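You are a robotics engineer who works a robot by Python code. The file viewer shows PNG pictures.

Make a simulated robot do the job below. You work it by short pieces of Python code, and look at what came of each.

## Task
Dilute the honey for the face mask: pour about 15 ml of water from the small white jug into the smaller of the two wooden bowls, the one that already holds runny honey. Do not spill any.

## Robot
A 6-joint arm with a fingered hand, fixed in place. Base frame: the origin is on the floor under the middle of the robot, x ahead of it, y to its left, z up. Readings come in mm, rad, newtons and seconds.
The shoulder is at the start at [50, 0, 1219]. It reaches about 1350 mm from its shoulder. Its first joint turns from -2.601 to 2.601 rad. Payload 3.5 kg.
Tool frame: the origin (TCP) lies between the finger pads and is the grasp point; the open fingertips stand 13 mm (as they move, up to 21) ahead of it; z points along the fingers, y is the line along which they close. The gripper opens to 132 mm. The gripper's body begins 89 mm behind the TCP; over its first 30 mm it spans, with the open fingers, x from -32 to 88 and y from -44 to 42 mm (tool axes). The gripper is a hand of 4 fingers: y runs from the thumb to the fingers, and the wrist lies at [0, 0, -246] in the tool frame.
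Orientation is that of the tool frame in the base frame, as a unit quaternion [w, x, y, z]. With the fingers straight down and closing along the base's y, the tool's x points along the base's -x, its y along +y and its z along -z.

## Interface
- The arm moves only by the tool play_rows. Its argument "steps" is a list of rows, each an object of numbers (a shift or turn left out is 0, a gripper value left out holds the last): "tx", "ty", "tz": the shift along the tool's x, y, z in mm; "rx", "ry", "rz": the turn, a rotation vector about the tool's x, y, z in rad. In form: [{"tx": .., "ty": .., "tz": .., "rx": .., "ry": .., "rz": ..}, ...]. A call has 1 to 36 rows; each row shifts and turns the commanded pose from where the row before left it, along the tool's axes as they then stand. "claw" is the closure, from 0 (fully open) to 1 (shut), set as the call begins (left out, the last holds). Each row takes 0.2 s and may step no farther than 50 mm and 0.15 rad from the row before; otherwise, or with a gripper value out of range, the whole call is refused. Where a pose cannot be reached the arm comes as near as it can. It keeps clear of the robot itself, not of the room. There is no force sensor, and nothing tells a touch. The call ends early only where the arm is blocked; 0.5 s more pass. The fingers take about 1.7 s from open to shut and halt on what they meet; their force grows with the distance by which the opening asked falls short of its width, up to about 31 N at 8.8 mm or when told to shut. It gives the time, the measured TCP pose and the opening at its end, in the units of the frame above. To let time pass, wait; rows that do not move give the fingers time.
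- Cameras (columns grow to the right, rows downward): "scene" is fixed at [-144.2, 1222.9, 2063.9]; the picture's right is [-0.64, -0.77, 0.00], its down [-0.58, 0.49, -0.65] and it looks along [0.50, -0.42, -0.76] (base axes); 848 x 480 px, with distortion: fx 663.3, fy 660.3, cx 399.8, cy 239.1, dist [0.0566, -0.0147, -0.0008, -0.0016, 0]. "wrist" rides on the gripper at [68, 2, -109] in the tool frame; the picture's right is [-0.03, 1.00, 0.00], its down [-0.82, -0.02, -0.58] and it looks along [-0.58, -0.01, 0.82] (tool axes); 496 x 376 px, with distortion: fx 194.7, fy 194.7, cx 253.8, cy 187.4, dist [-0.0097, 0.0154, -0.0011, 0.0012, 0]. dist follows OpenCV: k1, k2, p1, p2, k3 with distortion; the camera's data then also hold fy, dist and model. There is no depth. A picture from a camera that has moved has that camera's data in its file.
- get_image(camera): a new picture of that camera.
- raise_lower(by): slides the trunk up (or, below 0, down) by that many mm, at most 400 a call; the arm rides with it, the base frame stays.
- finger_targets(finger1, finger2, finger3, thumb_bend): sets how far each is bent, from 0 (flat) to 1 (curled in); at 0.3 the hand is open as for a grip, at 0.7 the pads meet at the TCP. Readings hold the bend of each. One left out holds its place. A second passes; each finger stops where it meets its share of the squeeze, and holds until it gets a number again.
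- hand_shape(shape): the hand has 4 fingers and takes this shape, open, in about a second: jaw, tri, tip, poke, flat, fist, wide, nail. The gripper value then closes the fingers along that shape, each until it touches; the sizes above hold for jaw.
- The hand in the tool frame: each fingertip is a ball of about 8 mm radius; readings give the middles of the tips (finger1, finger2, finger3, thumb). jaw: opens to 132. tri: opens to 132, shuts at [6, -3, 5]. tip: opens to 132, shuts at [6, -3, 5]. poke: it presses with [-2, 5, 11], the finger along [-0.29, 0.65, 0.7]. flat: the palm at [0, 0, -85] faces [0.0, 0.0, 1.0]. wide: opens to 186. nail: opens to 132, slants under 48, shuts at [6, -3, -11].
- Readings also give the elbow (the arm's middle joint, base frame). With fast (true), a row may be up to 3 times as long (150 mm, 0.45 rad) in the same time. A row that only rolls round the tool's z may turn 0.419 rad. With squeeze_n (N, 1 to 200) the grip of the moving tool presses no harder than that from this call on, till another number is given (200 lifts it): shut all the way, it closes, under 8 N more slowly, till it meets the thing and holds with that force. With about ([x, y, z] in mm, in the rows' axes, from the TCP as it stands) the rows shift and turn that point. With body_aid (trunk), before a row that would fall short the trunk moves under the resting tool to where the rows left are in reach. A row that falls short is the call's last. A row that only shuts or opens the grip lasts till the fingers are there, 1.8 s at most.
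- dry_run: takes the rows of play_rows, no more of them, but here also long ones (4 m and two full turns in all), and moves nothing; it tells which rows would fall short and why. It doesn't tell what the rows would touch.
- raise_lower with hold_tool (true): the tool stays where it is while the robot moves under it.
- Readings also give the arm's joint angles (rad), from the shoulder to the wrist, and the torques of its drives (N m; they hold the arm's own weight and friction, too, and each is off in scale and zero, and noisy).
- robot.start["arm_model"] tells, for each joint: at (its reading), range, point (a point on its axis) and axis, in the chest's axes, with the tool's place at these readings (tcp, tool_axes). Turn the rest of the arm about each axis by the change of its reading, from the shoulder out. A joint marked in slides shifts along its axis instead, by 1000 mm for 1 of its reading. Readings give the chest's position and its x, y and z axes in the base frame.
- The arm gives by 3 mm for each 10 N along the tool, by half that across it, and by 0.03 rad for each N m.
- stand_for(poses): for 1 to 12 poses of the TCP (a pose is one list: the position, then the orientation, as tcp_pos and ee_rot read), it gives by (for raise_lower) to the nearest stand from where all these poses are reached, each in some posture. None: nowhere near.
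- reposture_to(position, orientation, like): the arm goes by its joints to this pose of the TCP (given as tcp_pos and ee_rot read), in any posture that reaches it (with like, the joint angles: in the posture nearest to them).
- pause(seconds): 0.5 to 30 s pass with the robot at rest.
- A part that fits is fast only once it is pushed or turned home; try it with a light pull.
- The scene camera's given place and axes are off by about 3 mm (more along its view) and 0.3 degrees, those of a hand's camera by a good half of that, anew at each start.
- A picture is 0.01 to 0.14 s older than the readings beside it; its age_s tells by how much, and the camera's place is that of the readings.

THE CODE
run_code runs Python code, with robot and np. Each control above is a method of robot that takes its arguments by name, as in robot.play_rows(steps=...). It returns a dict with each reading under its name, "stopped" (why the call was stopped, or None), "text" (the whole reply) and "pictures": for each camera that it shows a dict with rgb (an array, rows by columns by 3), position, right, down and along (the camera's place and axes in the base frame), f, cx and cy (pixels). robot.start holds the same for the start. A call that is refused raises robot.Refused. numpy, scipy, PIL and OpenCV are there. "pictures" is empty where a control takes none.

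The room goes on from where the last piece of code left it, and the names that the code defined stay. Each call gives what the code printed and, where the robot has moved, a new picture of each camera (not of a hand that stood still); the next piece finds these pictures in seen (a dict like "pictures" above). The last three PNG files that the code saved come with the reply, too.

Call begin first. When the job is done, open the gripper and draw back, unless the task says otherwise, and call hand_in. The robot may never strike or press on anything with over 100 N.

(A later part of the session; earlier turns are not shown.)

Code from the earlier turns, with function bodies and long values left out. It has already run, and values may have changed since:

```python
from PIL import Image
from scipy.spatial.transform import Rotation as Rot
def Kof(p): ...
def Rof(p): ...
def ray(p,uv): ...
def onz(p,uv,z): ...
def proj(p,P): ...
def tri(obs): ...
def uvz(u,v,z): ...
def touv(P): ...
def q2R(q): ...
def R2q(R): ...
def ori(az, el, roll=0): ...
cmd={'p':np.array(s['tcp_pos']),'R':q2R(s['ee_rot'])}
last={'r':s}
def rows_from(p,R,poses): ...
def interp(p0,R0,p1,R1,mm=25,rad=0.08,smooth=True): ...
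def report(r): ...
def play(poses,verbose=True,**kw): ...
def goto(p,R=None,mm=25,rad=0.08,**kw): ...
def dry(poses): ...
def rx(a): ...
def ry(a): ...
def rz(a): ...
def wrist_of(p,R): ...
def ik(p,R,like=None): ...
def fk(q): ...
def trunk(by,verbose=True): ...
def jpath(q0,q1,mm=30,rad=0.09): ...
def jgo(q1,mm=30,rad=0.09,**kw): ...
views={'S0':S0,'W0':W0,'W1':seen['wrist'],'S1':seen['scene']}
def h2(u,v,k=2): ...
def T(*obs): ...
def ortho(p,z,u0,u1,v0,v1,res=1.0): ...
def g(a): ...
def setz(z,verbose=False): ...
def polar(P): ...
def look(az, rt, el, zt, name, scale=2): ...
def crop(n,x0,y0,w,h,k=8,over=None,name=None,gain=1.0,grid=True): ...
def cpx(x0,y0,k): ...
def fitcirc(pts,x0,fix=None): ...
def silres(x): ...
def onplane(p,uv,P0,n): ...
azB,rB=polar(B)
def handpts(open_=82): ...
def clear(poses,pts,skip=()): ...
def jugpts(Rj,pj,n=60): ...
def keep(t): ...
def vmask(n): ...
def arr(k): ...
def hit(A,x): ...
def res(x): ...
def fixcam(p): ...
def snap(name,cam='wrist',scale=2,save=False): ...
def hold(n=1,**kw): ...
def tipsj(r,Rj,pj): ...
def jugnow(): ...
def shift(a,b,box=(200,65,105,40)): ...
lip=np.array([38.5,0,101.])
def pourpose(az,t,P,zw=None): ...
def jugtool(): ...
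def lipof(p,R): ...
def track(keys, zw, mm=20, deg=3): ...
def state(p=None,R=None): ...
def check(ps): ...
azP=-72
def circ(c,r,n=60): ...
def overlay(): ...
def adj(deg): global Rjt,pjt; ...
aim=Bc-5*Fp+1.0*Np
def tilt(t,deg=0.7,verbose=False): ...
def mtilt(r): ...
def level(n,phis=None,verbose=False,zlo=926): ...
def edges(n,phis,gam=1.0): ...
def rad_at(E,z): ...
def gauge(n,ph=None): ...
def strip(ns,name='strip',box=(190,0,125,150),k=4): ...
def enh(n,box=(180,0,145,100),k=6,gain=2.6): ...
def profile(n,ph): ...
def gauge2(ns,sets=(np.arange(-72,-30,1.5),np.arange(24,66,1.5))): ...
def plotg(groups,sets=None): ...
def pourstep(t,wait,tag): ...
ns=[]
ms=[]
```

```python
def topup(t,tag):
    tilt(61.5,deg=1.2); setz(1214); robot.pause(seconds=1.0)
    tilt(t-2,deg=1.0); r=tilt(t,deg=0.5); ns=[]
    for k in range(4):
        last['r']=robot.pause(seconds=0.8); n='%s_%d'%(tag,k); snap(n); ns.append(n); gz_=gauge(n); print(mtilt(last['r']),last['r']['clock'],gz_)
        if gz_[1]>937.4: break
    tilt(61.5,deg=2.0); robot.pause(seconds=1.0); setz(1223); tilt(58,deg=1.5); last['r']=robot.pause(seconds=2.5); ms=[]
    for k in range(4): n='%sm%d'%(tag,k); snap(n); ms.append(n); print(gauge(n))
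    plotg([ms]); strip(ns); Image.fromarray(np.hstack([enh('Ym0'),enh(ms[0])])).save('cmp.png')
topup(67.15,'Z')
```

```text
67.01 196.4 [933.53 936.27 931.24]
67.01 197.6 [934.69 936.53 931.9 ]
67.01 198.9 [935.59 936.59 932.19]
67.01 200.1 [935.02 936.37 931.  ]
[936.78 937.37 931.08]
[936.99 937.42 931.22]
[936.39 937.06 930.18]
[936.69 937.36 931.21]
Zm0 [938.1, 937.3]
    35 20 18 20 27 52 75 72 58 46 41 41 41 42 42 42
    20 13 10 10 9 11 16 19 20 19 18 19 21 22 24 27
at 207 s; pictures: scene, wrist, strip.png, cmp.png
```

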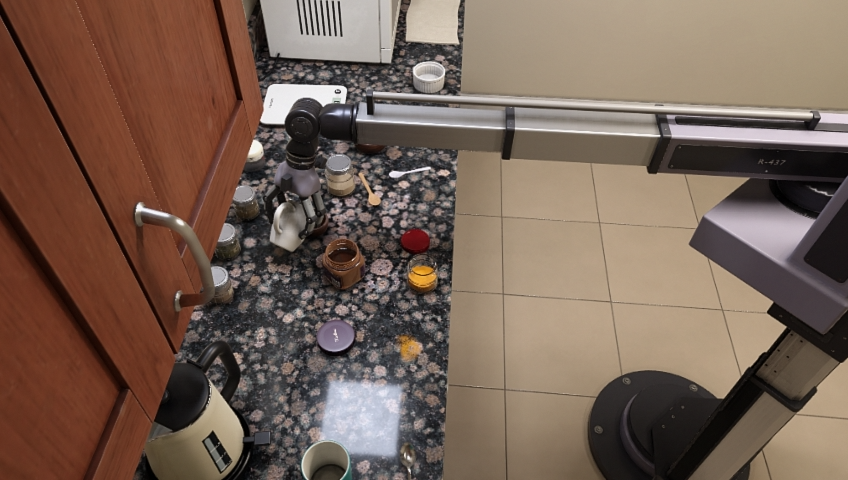

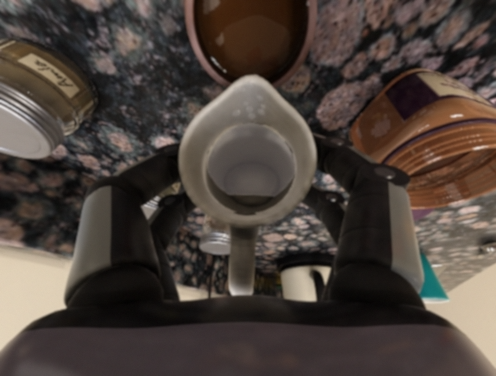

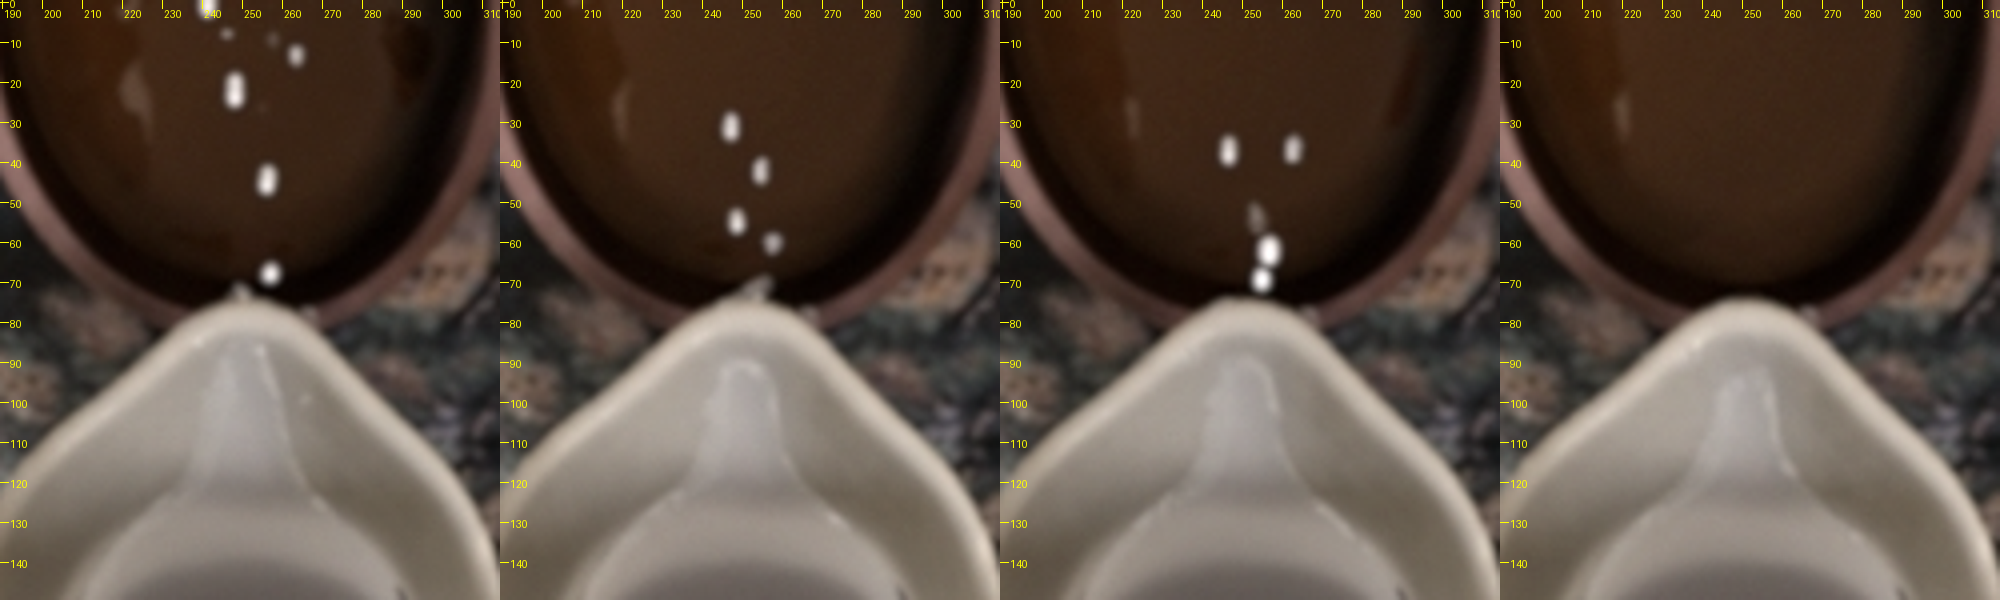

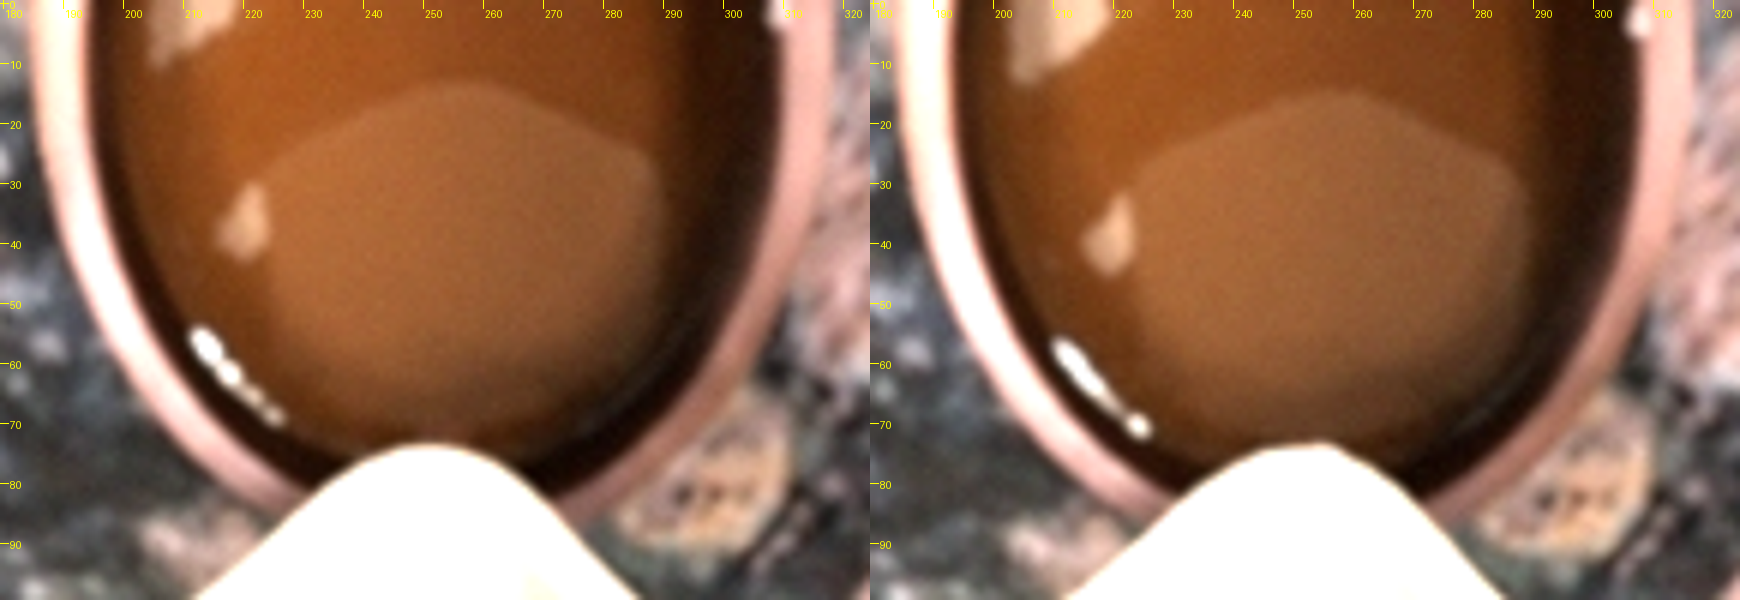

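```python
tilt(54,deg=1.5); setz(1270)
ps=track([state(),(azP,35,aim),(-66,12,uvz(1046,-20,0)),(-60,0,uvz(1036,-12,0))],1270,mm=15,deg=2.5); check(ps); play(ps)
robot.pause(seconds=1.0)
azE=-37; Cend=uvz(928,406,910.5); FE=np.array([np.cos(np.radians(azE)),np.sin(np.radians(azE)),0])
ps=track([state(),(-48,0,uvz(960,190,0)),(azE,0,Cend+lip[0]*FE)],1270,mm=20); check(ps); play(ps)
last['r']=robot.pause(seconds=1.5); snap('R0'); print(shift('G4','R0'),shift('G4','R0',(200,190,100,35)),last['r']['fingertips'])
Rj,pj=jugnow(); print(touv(pj),np.degrees(Rot.from_matrix(Rj).as_euler('ZYX')))
a=np.hstack([np.array(crop(n,160,50,180,200,5,overlay()[:1] if n=='R0' else None)) for n in('G4','R0')]); Image.fromarray(a).save('fit.png')
```

```text
n 34 r 1010.0 1076.0 q5 -37.0 12.0 q6 -105.0 q7 -161.0 -151.0
jug {'honey': 44, 'bowl': 32, 'counter': 51} hand {'honey': 17, 'sp2': 56}
t 217.3 tcp [ 720.3  760.8 1081.1] uvz [1047.296   28.638 1081.1  ] err [0.665 0.797 0.526] rot err deg [-0.034 -0.065 -0.276] w 54.9 stopped None
   joints [-0.991, 0.0, 0.29, 0.298, -0.651, -1.833, -2.812] trunk [-935.0, 35.0]
n 32 r 1019.0 1066.0 q5 -37.0 -37.0 q6 -105.0 q7 -161.0 -161.0
jug {'honey': 28} hand {'honey': 52}
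t 225.2 tcp [ 365.3  947.1 1082.3] uvz [ 928.007  411.395 1082.3  ] err [-0.809  2.286  1.726] rot err deg [ 0.004  0.078 -0.495] w 55.0 stopped None
   joints [-1.391, 0.0, 0.281, 0.29, -0.646, -1.836, -2.808] trunk [-935.0, 35.0]
(np.float64(0.38), np.float64(5.56), 0.95) (np.float64(0.37), np.float64(6.62), 0.93) [[18.3, 32.2, 5.0], [-18.5, 37.7, 5.4], [-18.5, -39.8, 5.0], [17.8, -34.2, 4.7]]
[ 929.036  408.025 1025.915] [-37.495   0.064  -0.044]
at 227 s; pictures: scene, wrist, fit.png
```

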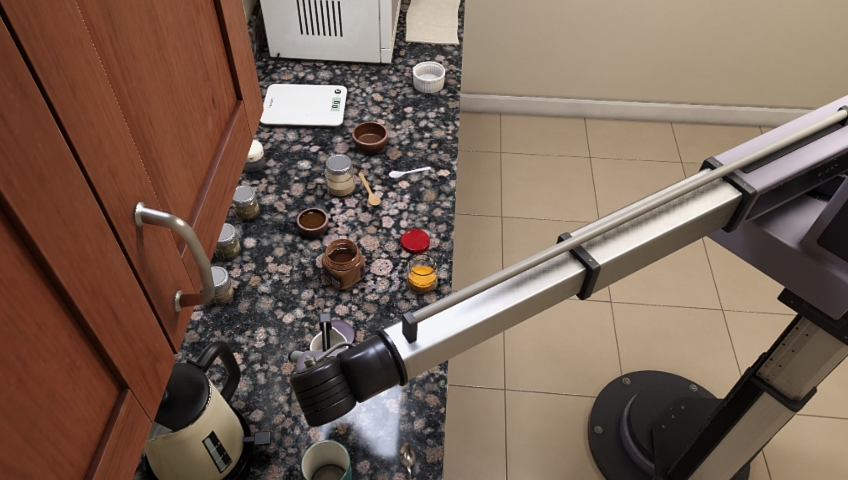

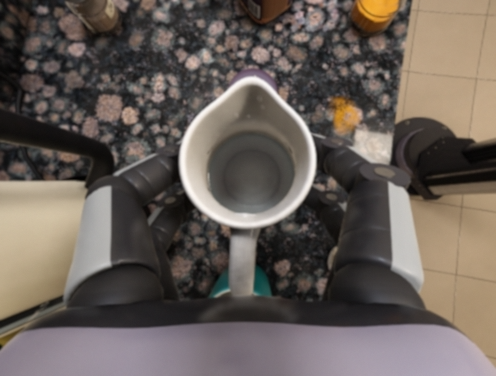

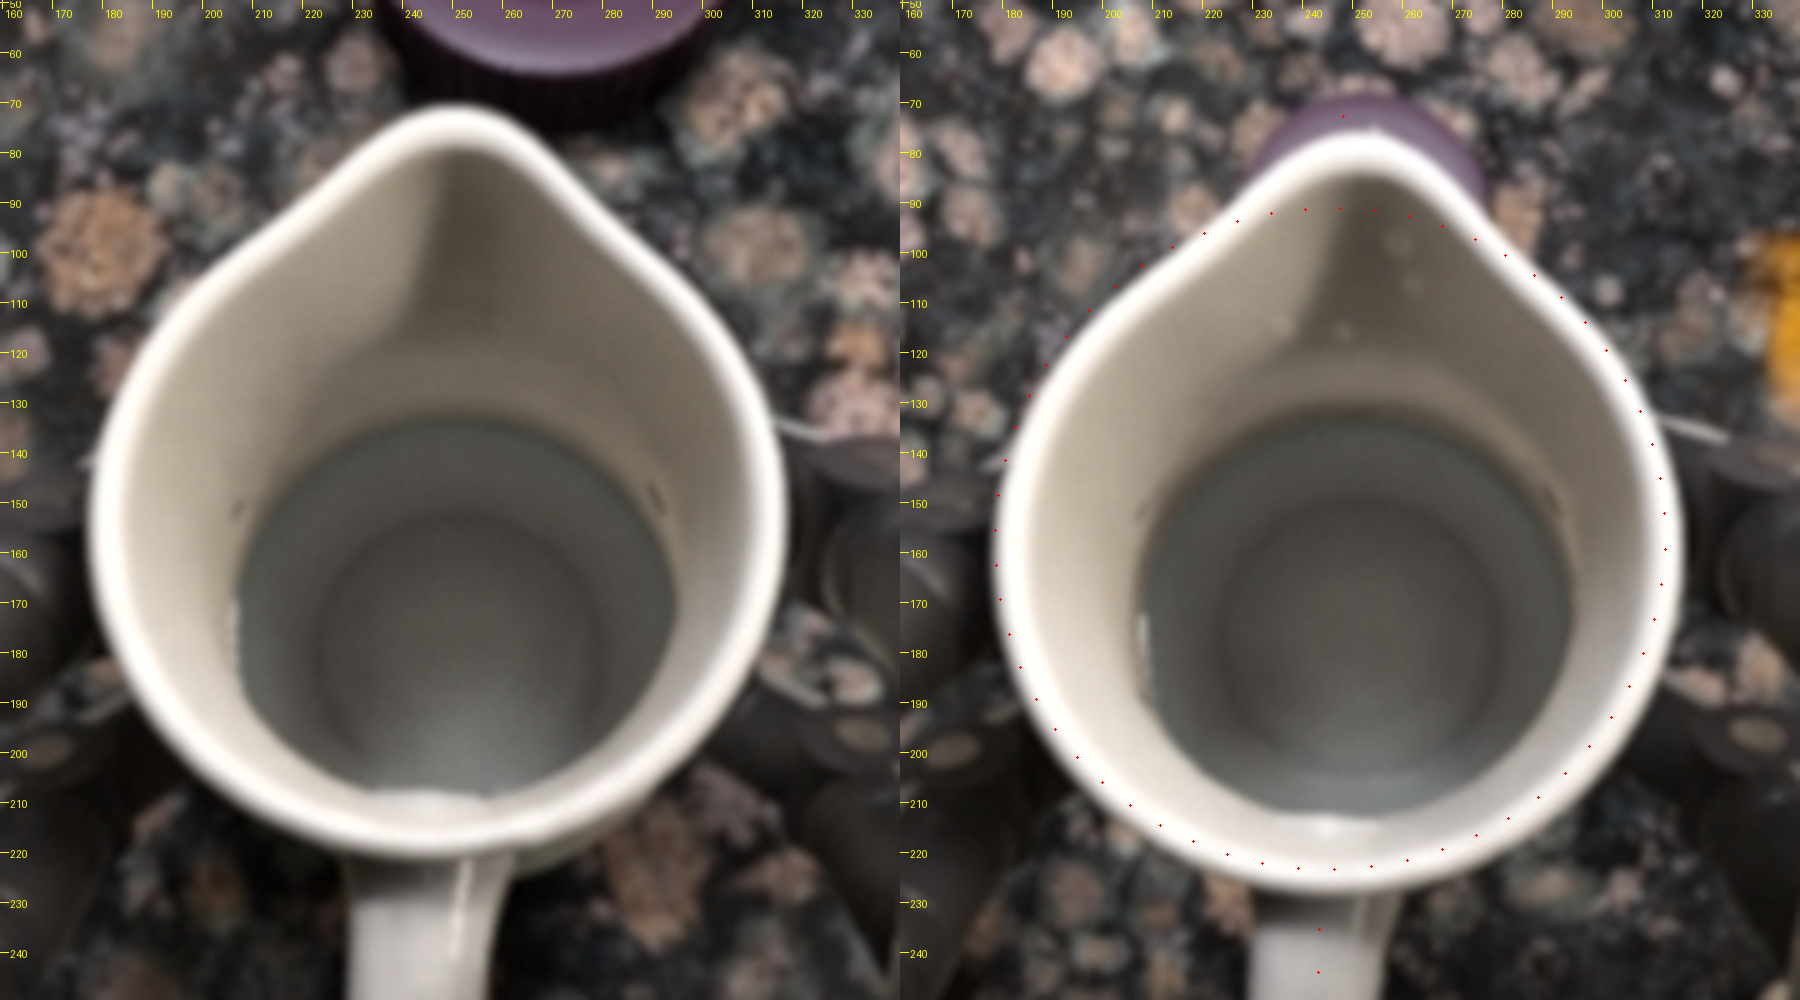

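```python
print(clear([(cmd['p']-[0,0,116],cmd['R'])],handpts(72)),clear([(cmd['p']-[0,0,116],cmd['R'])],jugtool()))
trunk(-100); 
for d in(-10,-3,-2):
    r=trunk(d,False); last['r']=robot.pause(seconds=0.5); snap('R1'); print(touv(jugnow()[1]),last['r']['joint torques'],shift('R0','R1',(200,190,100,38)),last['r']['joint angles'])
```

```text
{'mug': 23, 'counter': 22} {'mug': 39, 'counter': -2}
t 228.4 tcp [367.1 946.  981.4] uvz [928.502 409.344 981.4  ] err [0.991 1.186 0.826] rot err deg [-0.063  0.026 -0.002] w 55.0 stopped None
   joints [-1.393, 0.0, 0.281, 0.29, -0.653, -1.833, -2.815] trunk [-835.0, 135.0]
[928.916 406.17  914.611] [0.08, 0.04, 0.15, -0.45, -0.76, -0.52, 0.03] (np.float64(0.03), np.float64(0.12), 1.0) [-1.393, 0.0, 0.281, 0.29, -0.651, -1.831, -2.815]
[929.764 406.505 912.103] [0.12, 0.06, -0.51, 0.14, -0.54, -0.41, 0.03] (np.float64(0.04), np.float64(-0.34), 0.99) [-1.391, 0.0, 0.281, 0.29, -0.646, -1.829, -2.815]
[930.234 405.789 911.417] [-2.17, 0.06, -0.5, -0.6, 0.85, 0.03, -0.03] (np.float64(-0.37), np.float64(-1.67), 0.99) [-1.393, 0.0, 0.281, 0.29, -0.649, -1.831, -2.813]
at 232 s; pictures: scene, wrist
```

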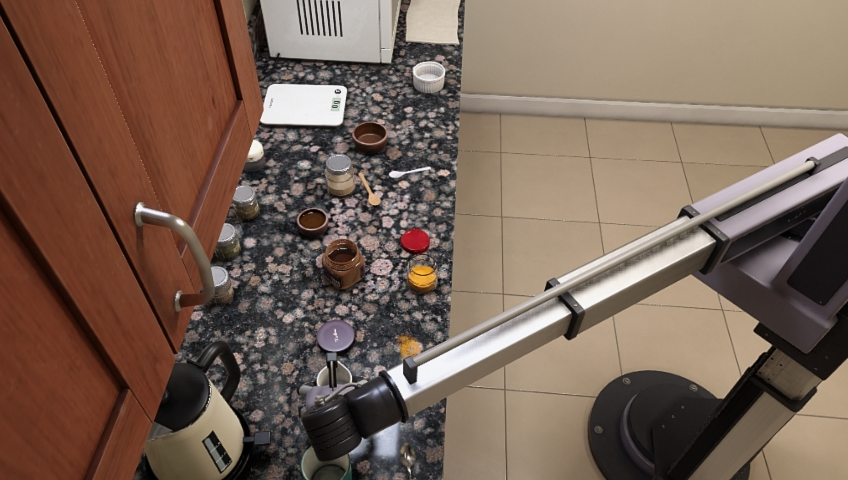

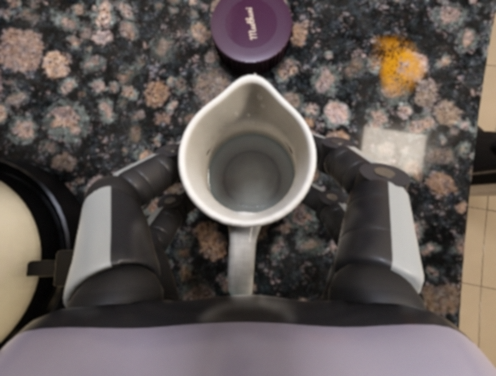

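```python
r=hold(6,claw=0.15); r=robot.pause(seconds=0.8); last['r']=r; print(r['gripper_width'],r['fingertips']); snap('R2',save=True)
assert r['gripper_width']>100
trunk(40); setz(1285,True)
```

```text
t 235.2 tcp [367.1 946.6 965.5] uvz [928.926 409.768 965.5  ] err [ 0.991  1.786 -0.074] rot err deg [-0.02   0.166  0.018] w 111.8 stopped None
   joints [-1.393, 0.0, 0.281, 0.29, -0.649, -1.831, -2.815] trunk [-820.0, 150.0]
111.8 [[17.6, 63.9, 4.5], [-17.8, 64.0, 4.5], [-18.2, -64.0, 5.4], [19.2, -63.7, 4.8]]
t 237.1 tcp [ 367.5  946.8 1004.7] uvz [ 929.35   409.627 1004.7  ] err [ 1.391  1.986 -0.874] rot err deg [-0.123  0.198 -0.019] w 111.8 stopped None
   joints [-1.393, 0.0, 0.281, 0.29, -0.649, -1.831, -2.815] trunk [-860.0, 110.0]
t 238.7 tcp [ 366.5  945.9 1096.2] uvz [ 928.007  409.698 1096.2  ] err [0.391 1.086 0.626] rot err deg [-0.166  0.058 -0.04 ] w 111.8 stopped None
   joints [-1.393, 0.0, 0.281, 0.29, -0.651, -1.833, -2.815] trunk [-950.0, 20.0]
at 239 s; pictures: scene, wrist, R2.png
```

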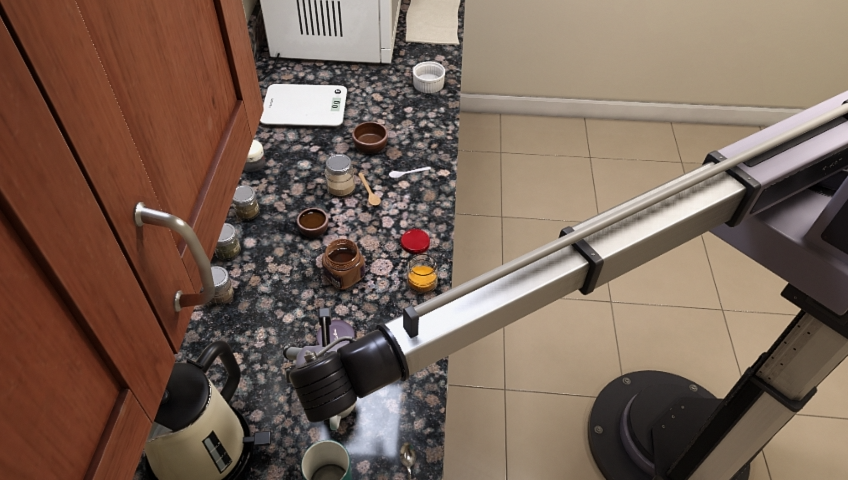

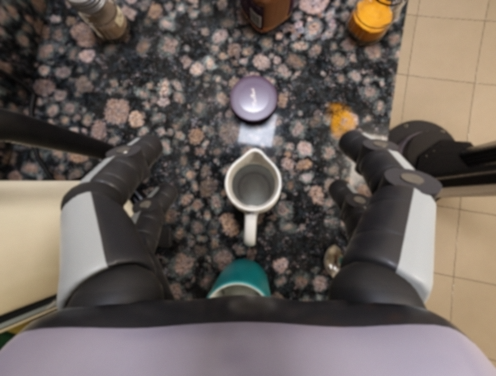

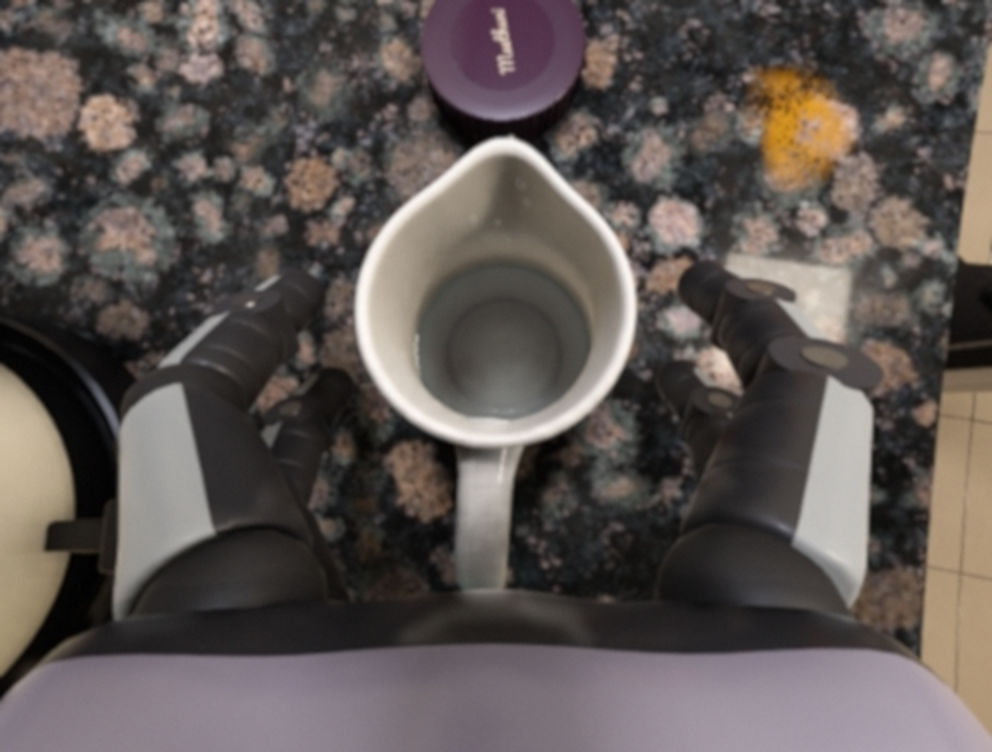

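```python
q=ik(cmd['p'],cmd['R']); q1=q.copy(); q1[1]=700; q1[0]=-np.radians(66)
print(clear(jpath(q,q1),handpts(75))); jgo(q1,mm=40)
q2=np.array([-np.radians(50),560,1285,0,-np.radians(30),np.pi/2]); print(clear(jpath(q1,q2),handpts(82))); jgo(q2,mm=40,rad=0.13,claw=0.0)
robot.hand_shape(shape='wide')
look(azB,rB+30,28,1060,'E1'); look(azB,rB-10,15,1050,'E2')
for k in range(3): snap('E2_%d'%k)
look(azB,rB-70,8,1050,'E3')
for k in range(3): snap('E3_%d'%k)
sets=(np.arange(-55,-22,1.5),np.arange(8,50,1.5))
plotg([['B2'],['E2','E2_0','E2_1','E2_2'],['B3'],['E3','E3_0','E3_1','E3_2']],sets)
import os
for f in('E1.png','E2.png','E3.png'):
    if os.path.exists(f): os.remove(f)
for a,b,nm in(('B1','E1','k1'),('B2','E2','k2')):
    Image.fromarray(np.hstack([np.array(crop(n,185,165,140,130,6,gain=1.3)) for n in(a,b)])).save(nm+'.png')
Image.fromarray(np.hstack([np.array(crop(n,210,165,90,80,10,gain=1.4)) for n in('B3','E3')])).save('k3.png')
```

```text
{}
t 242.8 tcp [ 439.2  524.6 1095.8] uvz [ 681.51    60.387 1095.8  ] err [-1.266  1.941  0.226] rot err deg [-0.189 -0.081 -0.005] w 111.8 stopped None
   joints [-1.154, 0.0, 0.108, 0.115, -0.653, -1.838, -2.812] trunk [-950.0, 20.0]
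{'turm': 38}
t 256.7 tcp [ 547.5  594.3 1161.8] uvz [ 807.375   33.093 1161.8  ] err [ 0.375  1.85  -0.   ] rot err deg [-0.109 -0.309 -0.127] w 130.9 stopped None
   joints [-0.876, 0.0, 0.037, 0.044, -0.016, -0.522, 1.583] trunk [-950.0, 20.0]
t 262.4 tcp [ 784.1  743.8 1061.2] uvz [1080.388  -28.496 1061.2  ] err [ 0.78 -0.23  1.2 ] rot err deg [ 0.265 -0.094  0.174] w 185.6 stopped None
   joints [-0.792, 0.0, 0.171, 0.176, 0.002, -0.485, 1.569] trunk [-841.0, 129.0]
t 265.4 tcp [ 756.   716.3 1051.3] uvz [1041.073  -28.072 1051.3  ] err [0.759 0.759 1.3  ] rot err deg [ 0.092  0.007 -0.122] w 185.6 stopped None
   joints [-0.794, 0.0, 0.141, 0.147, 0.0, -0.262, 1.573] trunk [-779.0, 191.0]
t 268.1 tcp [ 712.2  674.  1049.8] uvz [ 980.191  -27.011 1049.8  ] err [-0.924  1.192 -0.2  ] rot err deg [ 0.075 -0.142  0.121] w 185.6 stopped None
   joints [-0.794, 0.0, 0.108, 0.113, -0.009, -0.138, 1.58] trunk [-749.0, 221.0]
B2 [932.5, 932.1]
    51 30 17 11 10 10 11 13 21 32 48 63 79 90 99 104
    66 40 25 19 18 18 18 20 28 42 61 82 104 123 133 133
E2 [937.1, 938.5]
    50 29 17 13 15 20 27 33 39 42 45 48 51 56 64 74
    60 37 27 33 53 76 97 111 119 116 102 83 69 65 69 75
B3 [931.5, 932.5]
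    60 40 31 29 30 29 29 29 32 40 53 68 85 100 110 116
    73 48 36 33 34 34 33 35 39 50 68 89 108 120 125 124
E3 [936.4, 937.9]
    58 37 28 26 29 33 40 47 54 59 64 68 72 76 81 87
    66 41 32 33 45 62 81 94 99 94 85 78 78 79 83 89
at 269 s; pictures: scene, wrist, k1.png, k2.png, k3.png
```

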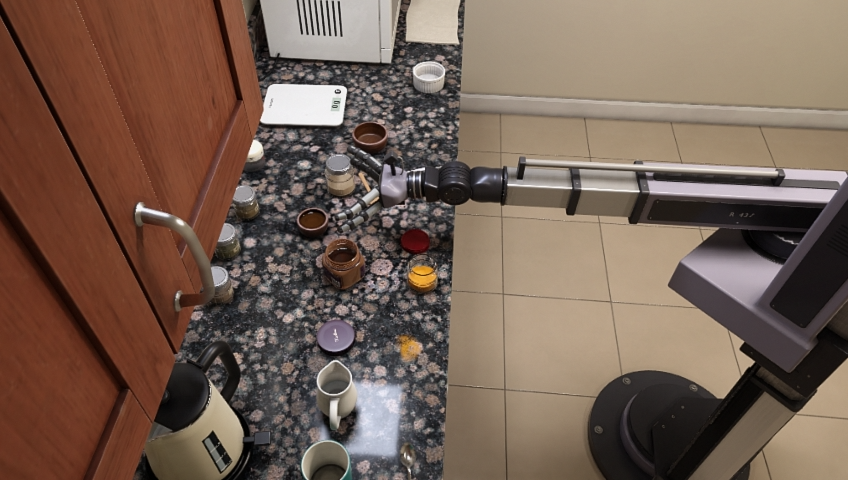

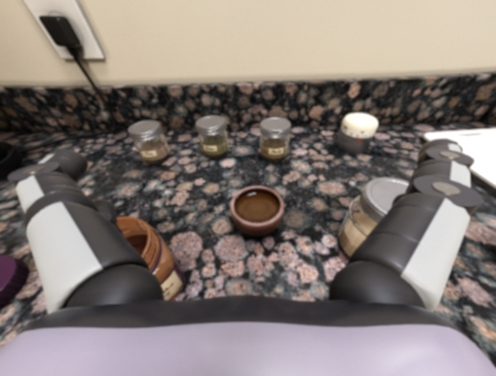

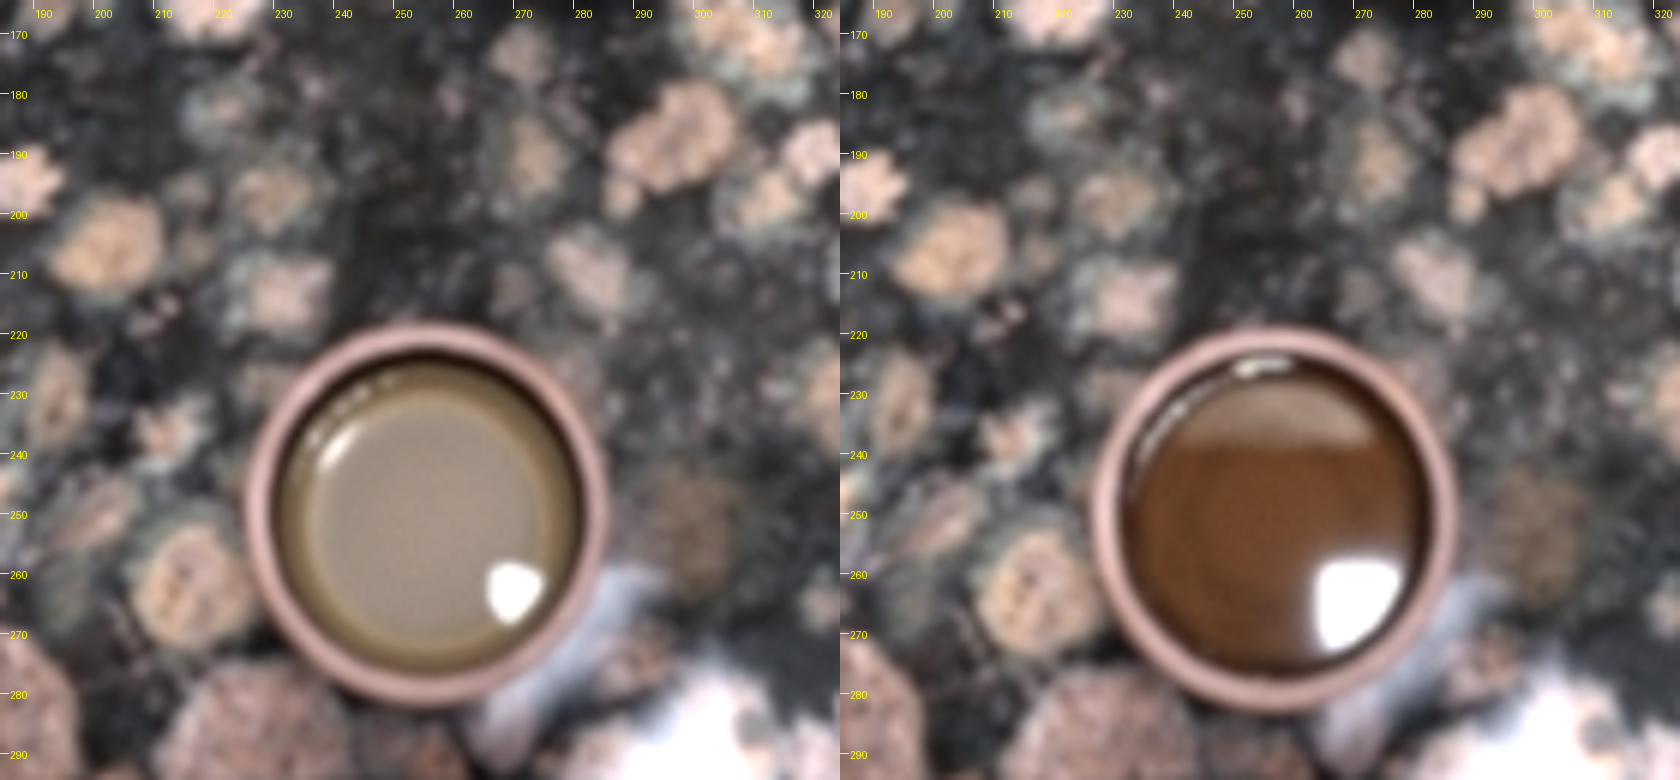

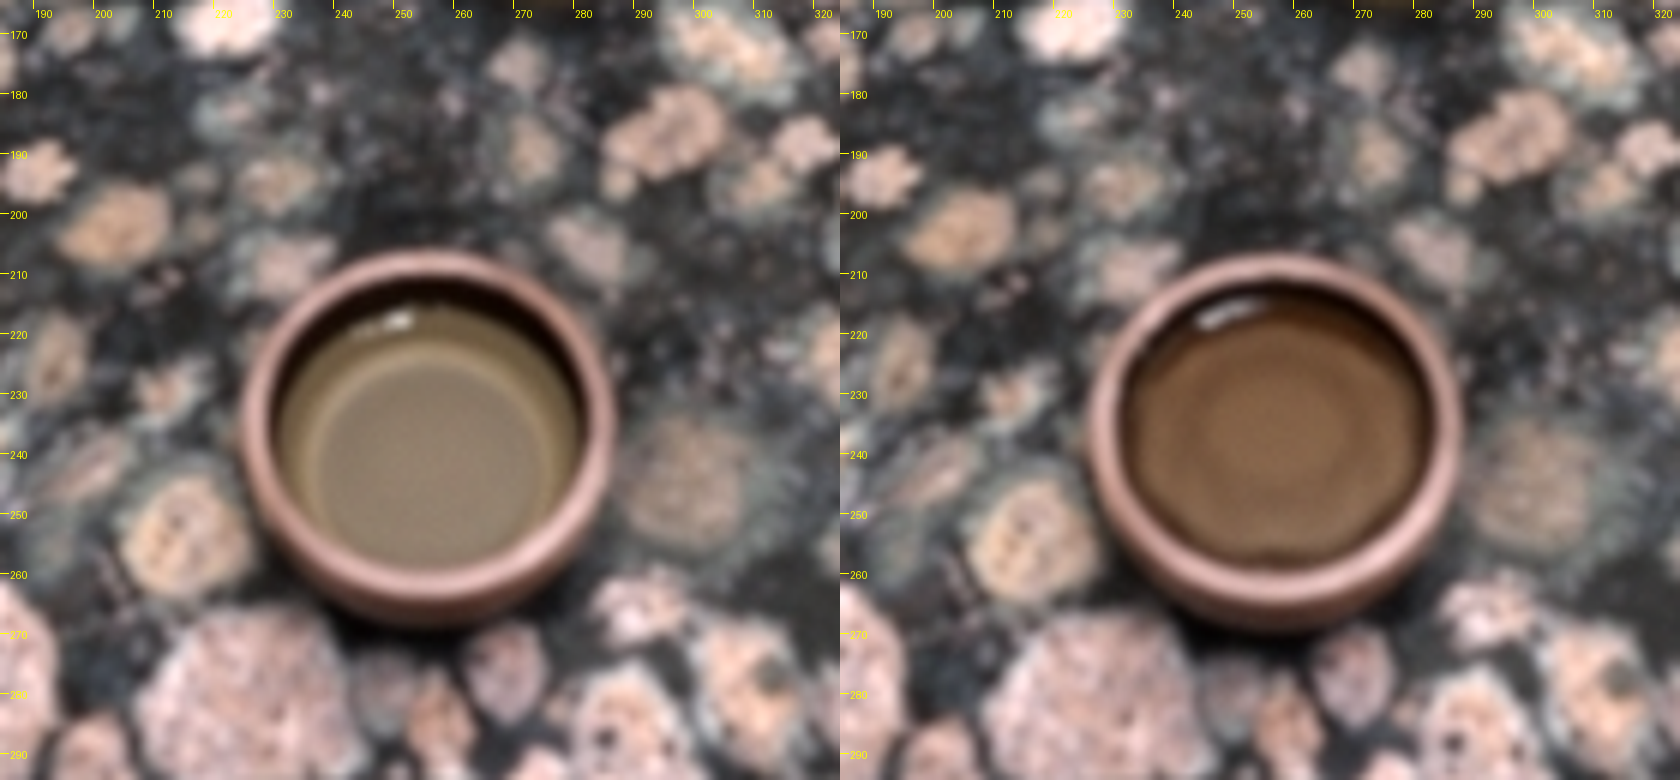

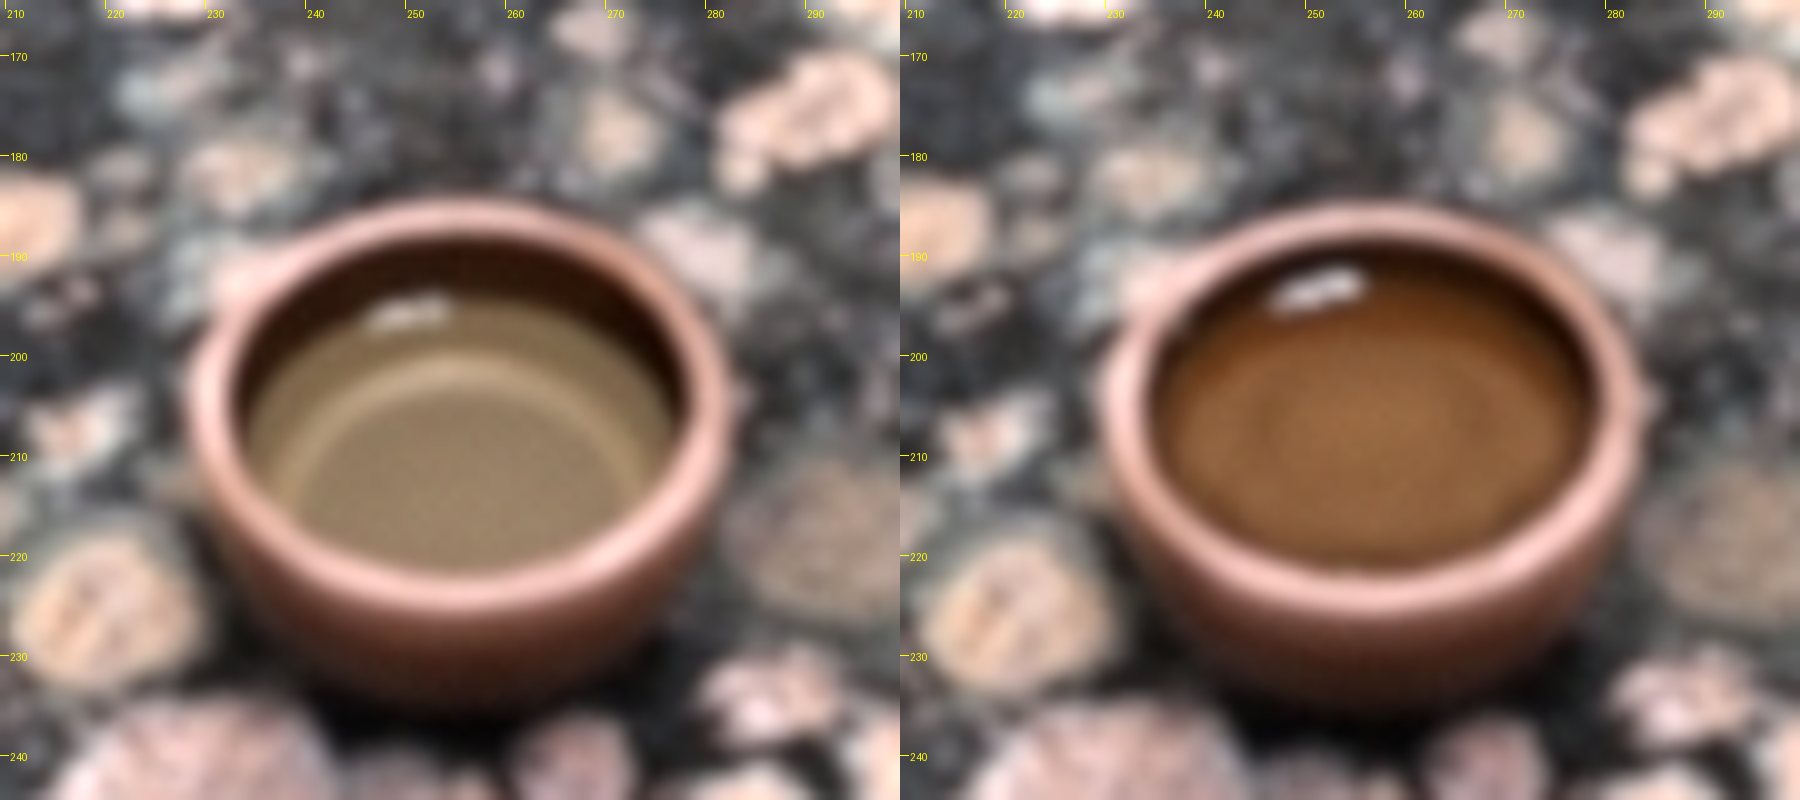

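```python
setz(1250)
jgo([-np.radians(35),490,0,0,-np.radians(60),np.pi/2],mm=40)
robot.hand_shape(shape='jaw'); robot.pause(seconds=1.0); snap('SE','scene')
a=np.hstack([views[n]['rgb'][50:480,140:480] for n in('S0','SE')]); Image.fromarray(a).resize((a.shape[1]*2,a.shape[0]*2),Image.LANCZOS).save('final.png')
```

```text
t 275.2 tcp [ 551.8  353.3 1037. ] uvz [ 640.002 -140.361 1037.   ] err [-0.504  1.583  0.389] rot err deg [-0.212 -0.324 -0.14 ] w 185.6 stopped None
   joints [-0.618, 0.0, 0.002, 0.007, -0.009, -1.045, 1.581] trunk [-915.0, 55.0]
at 277 s; pictures: scene, wrist, final.png
```

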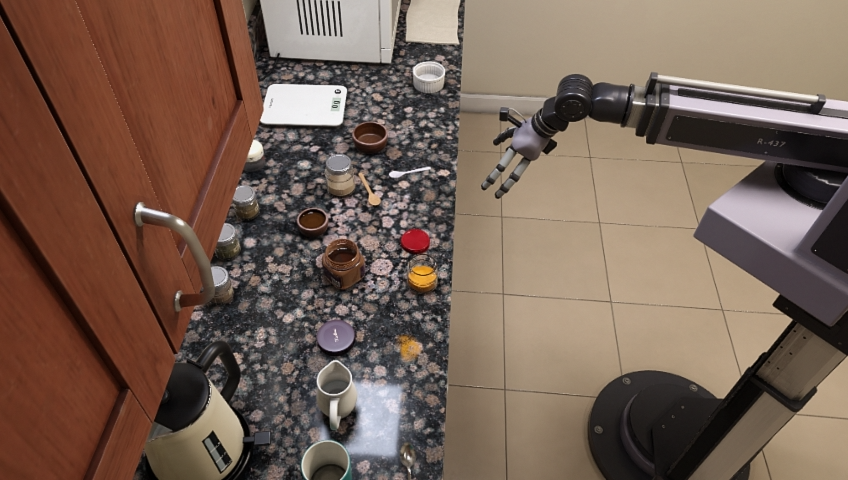

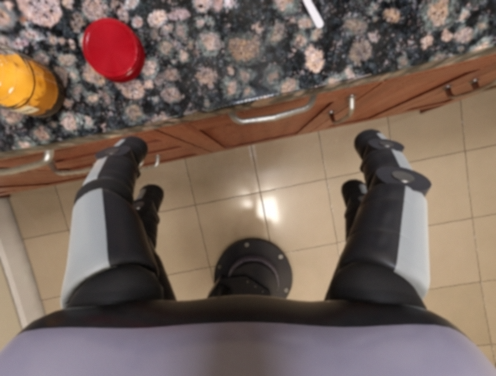

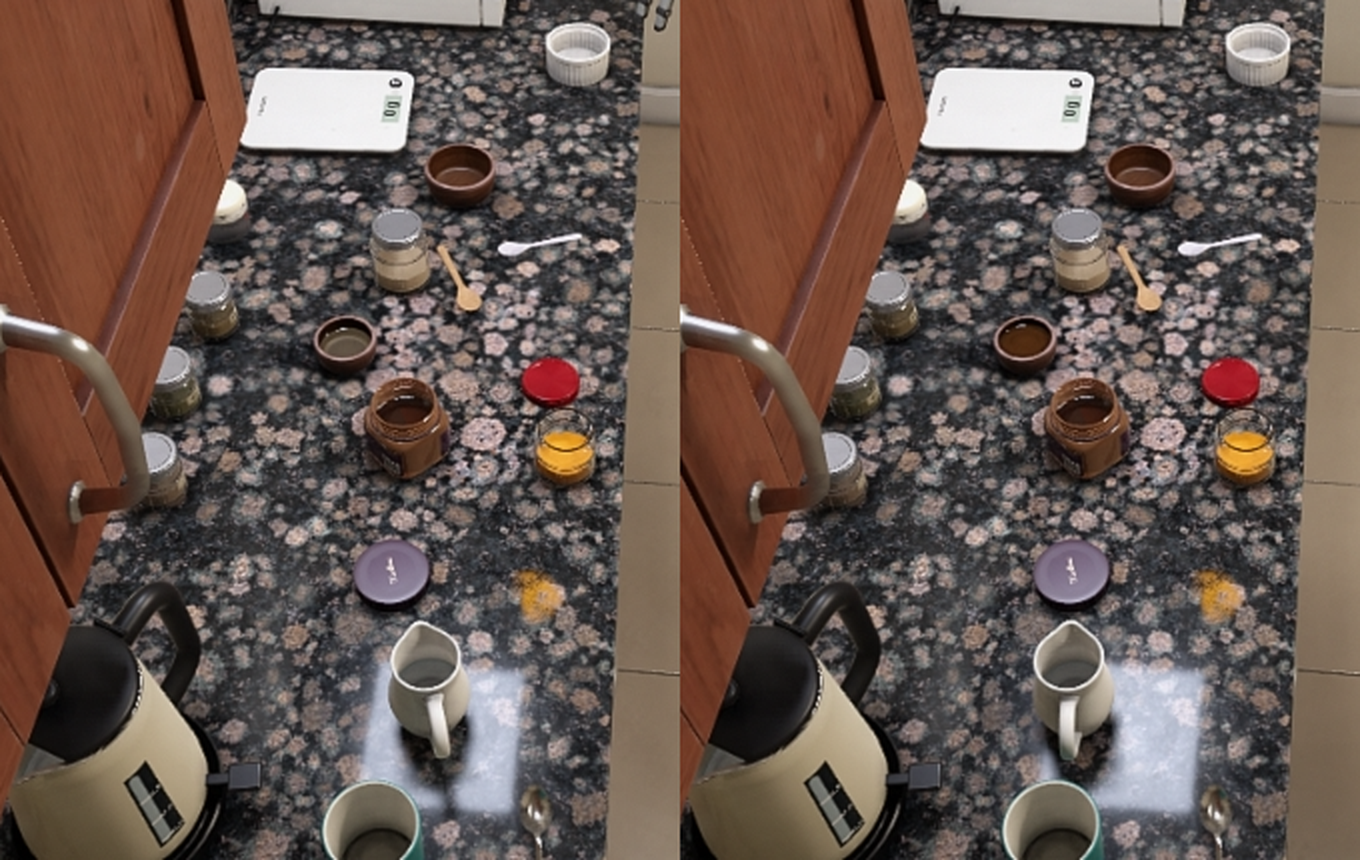

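Request:
hand_in()

```text
Handed in.
```

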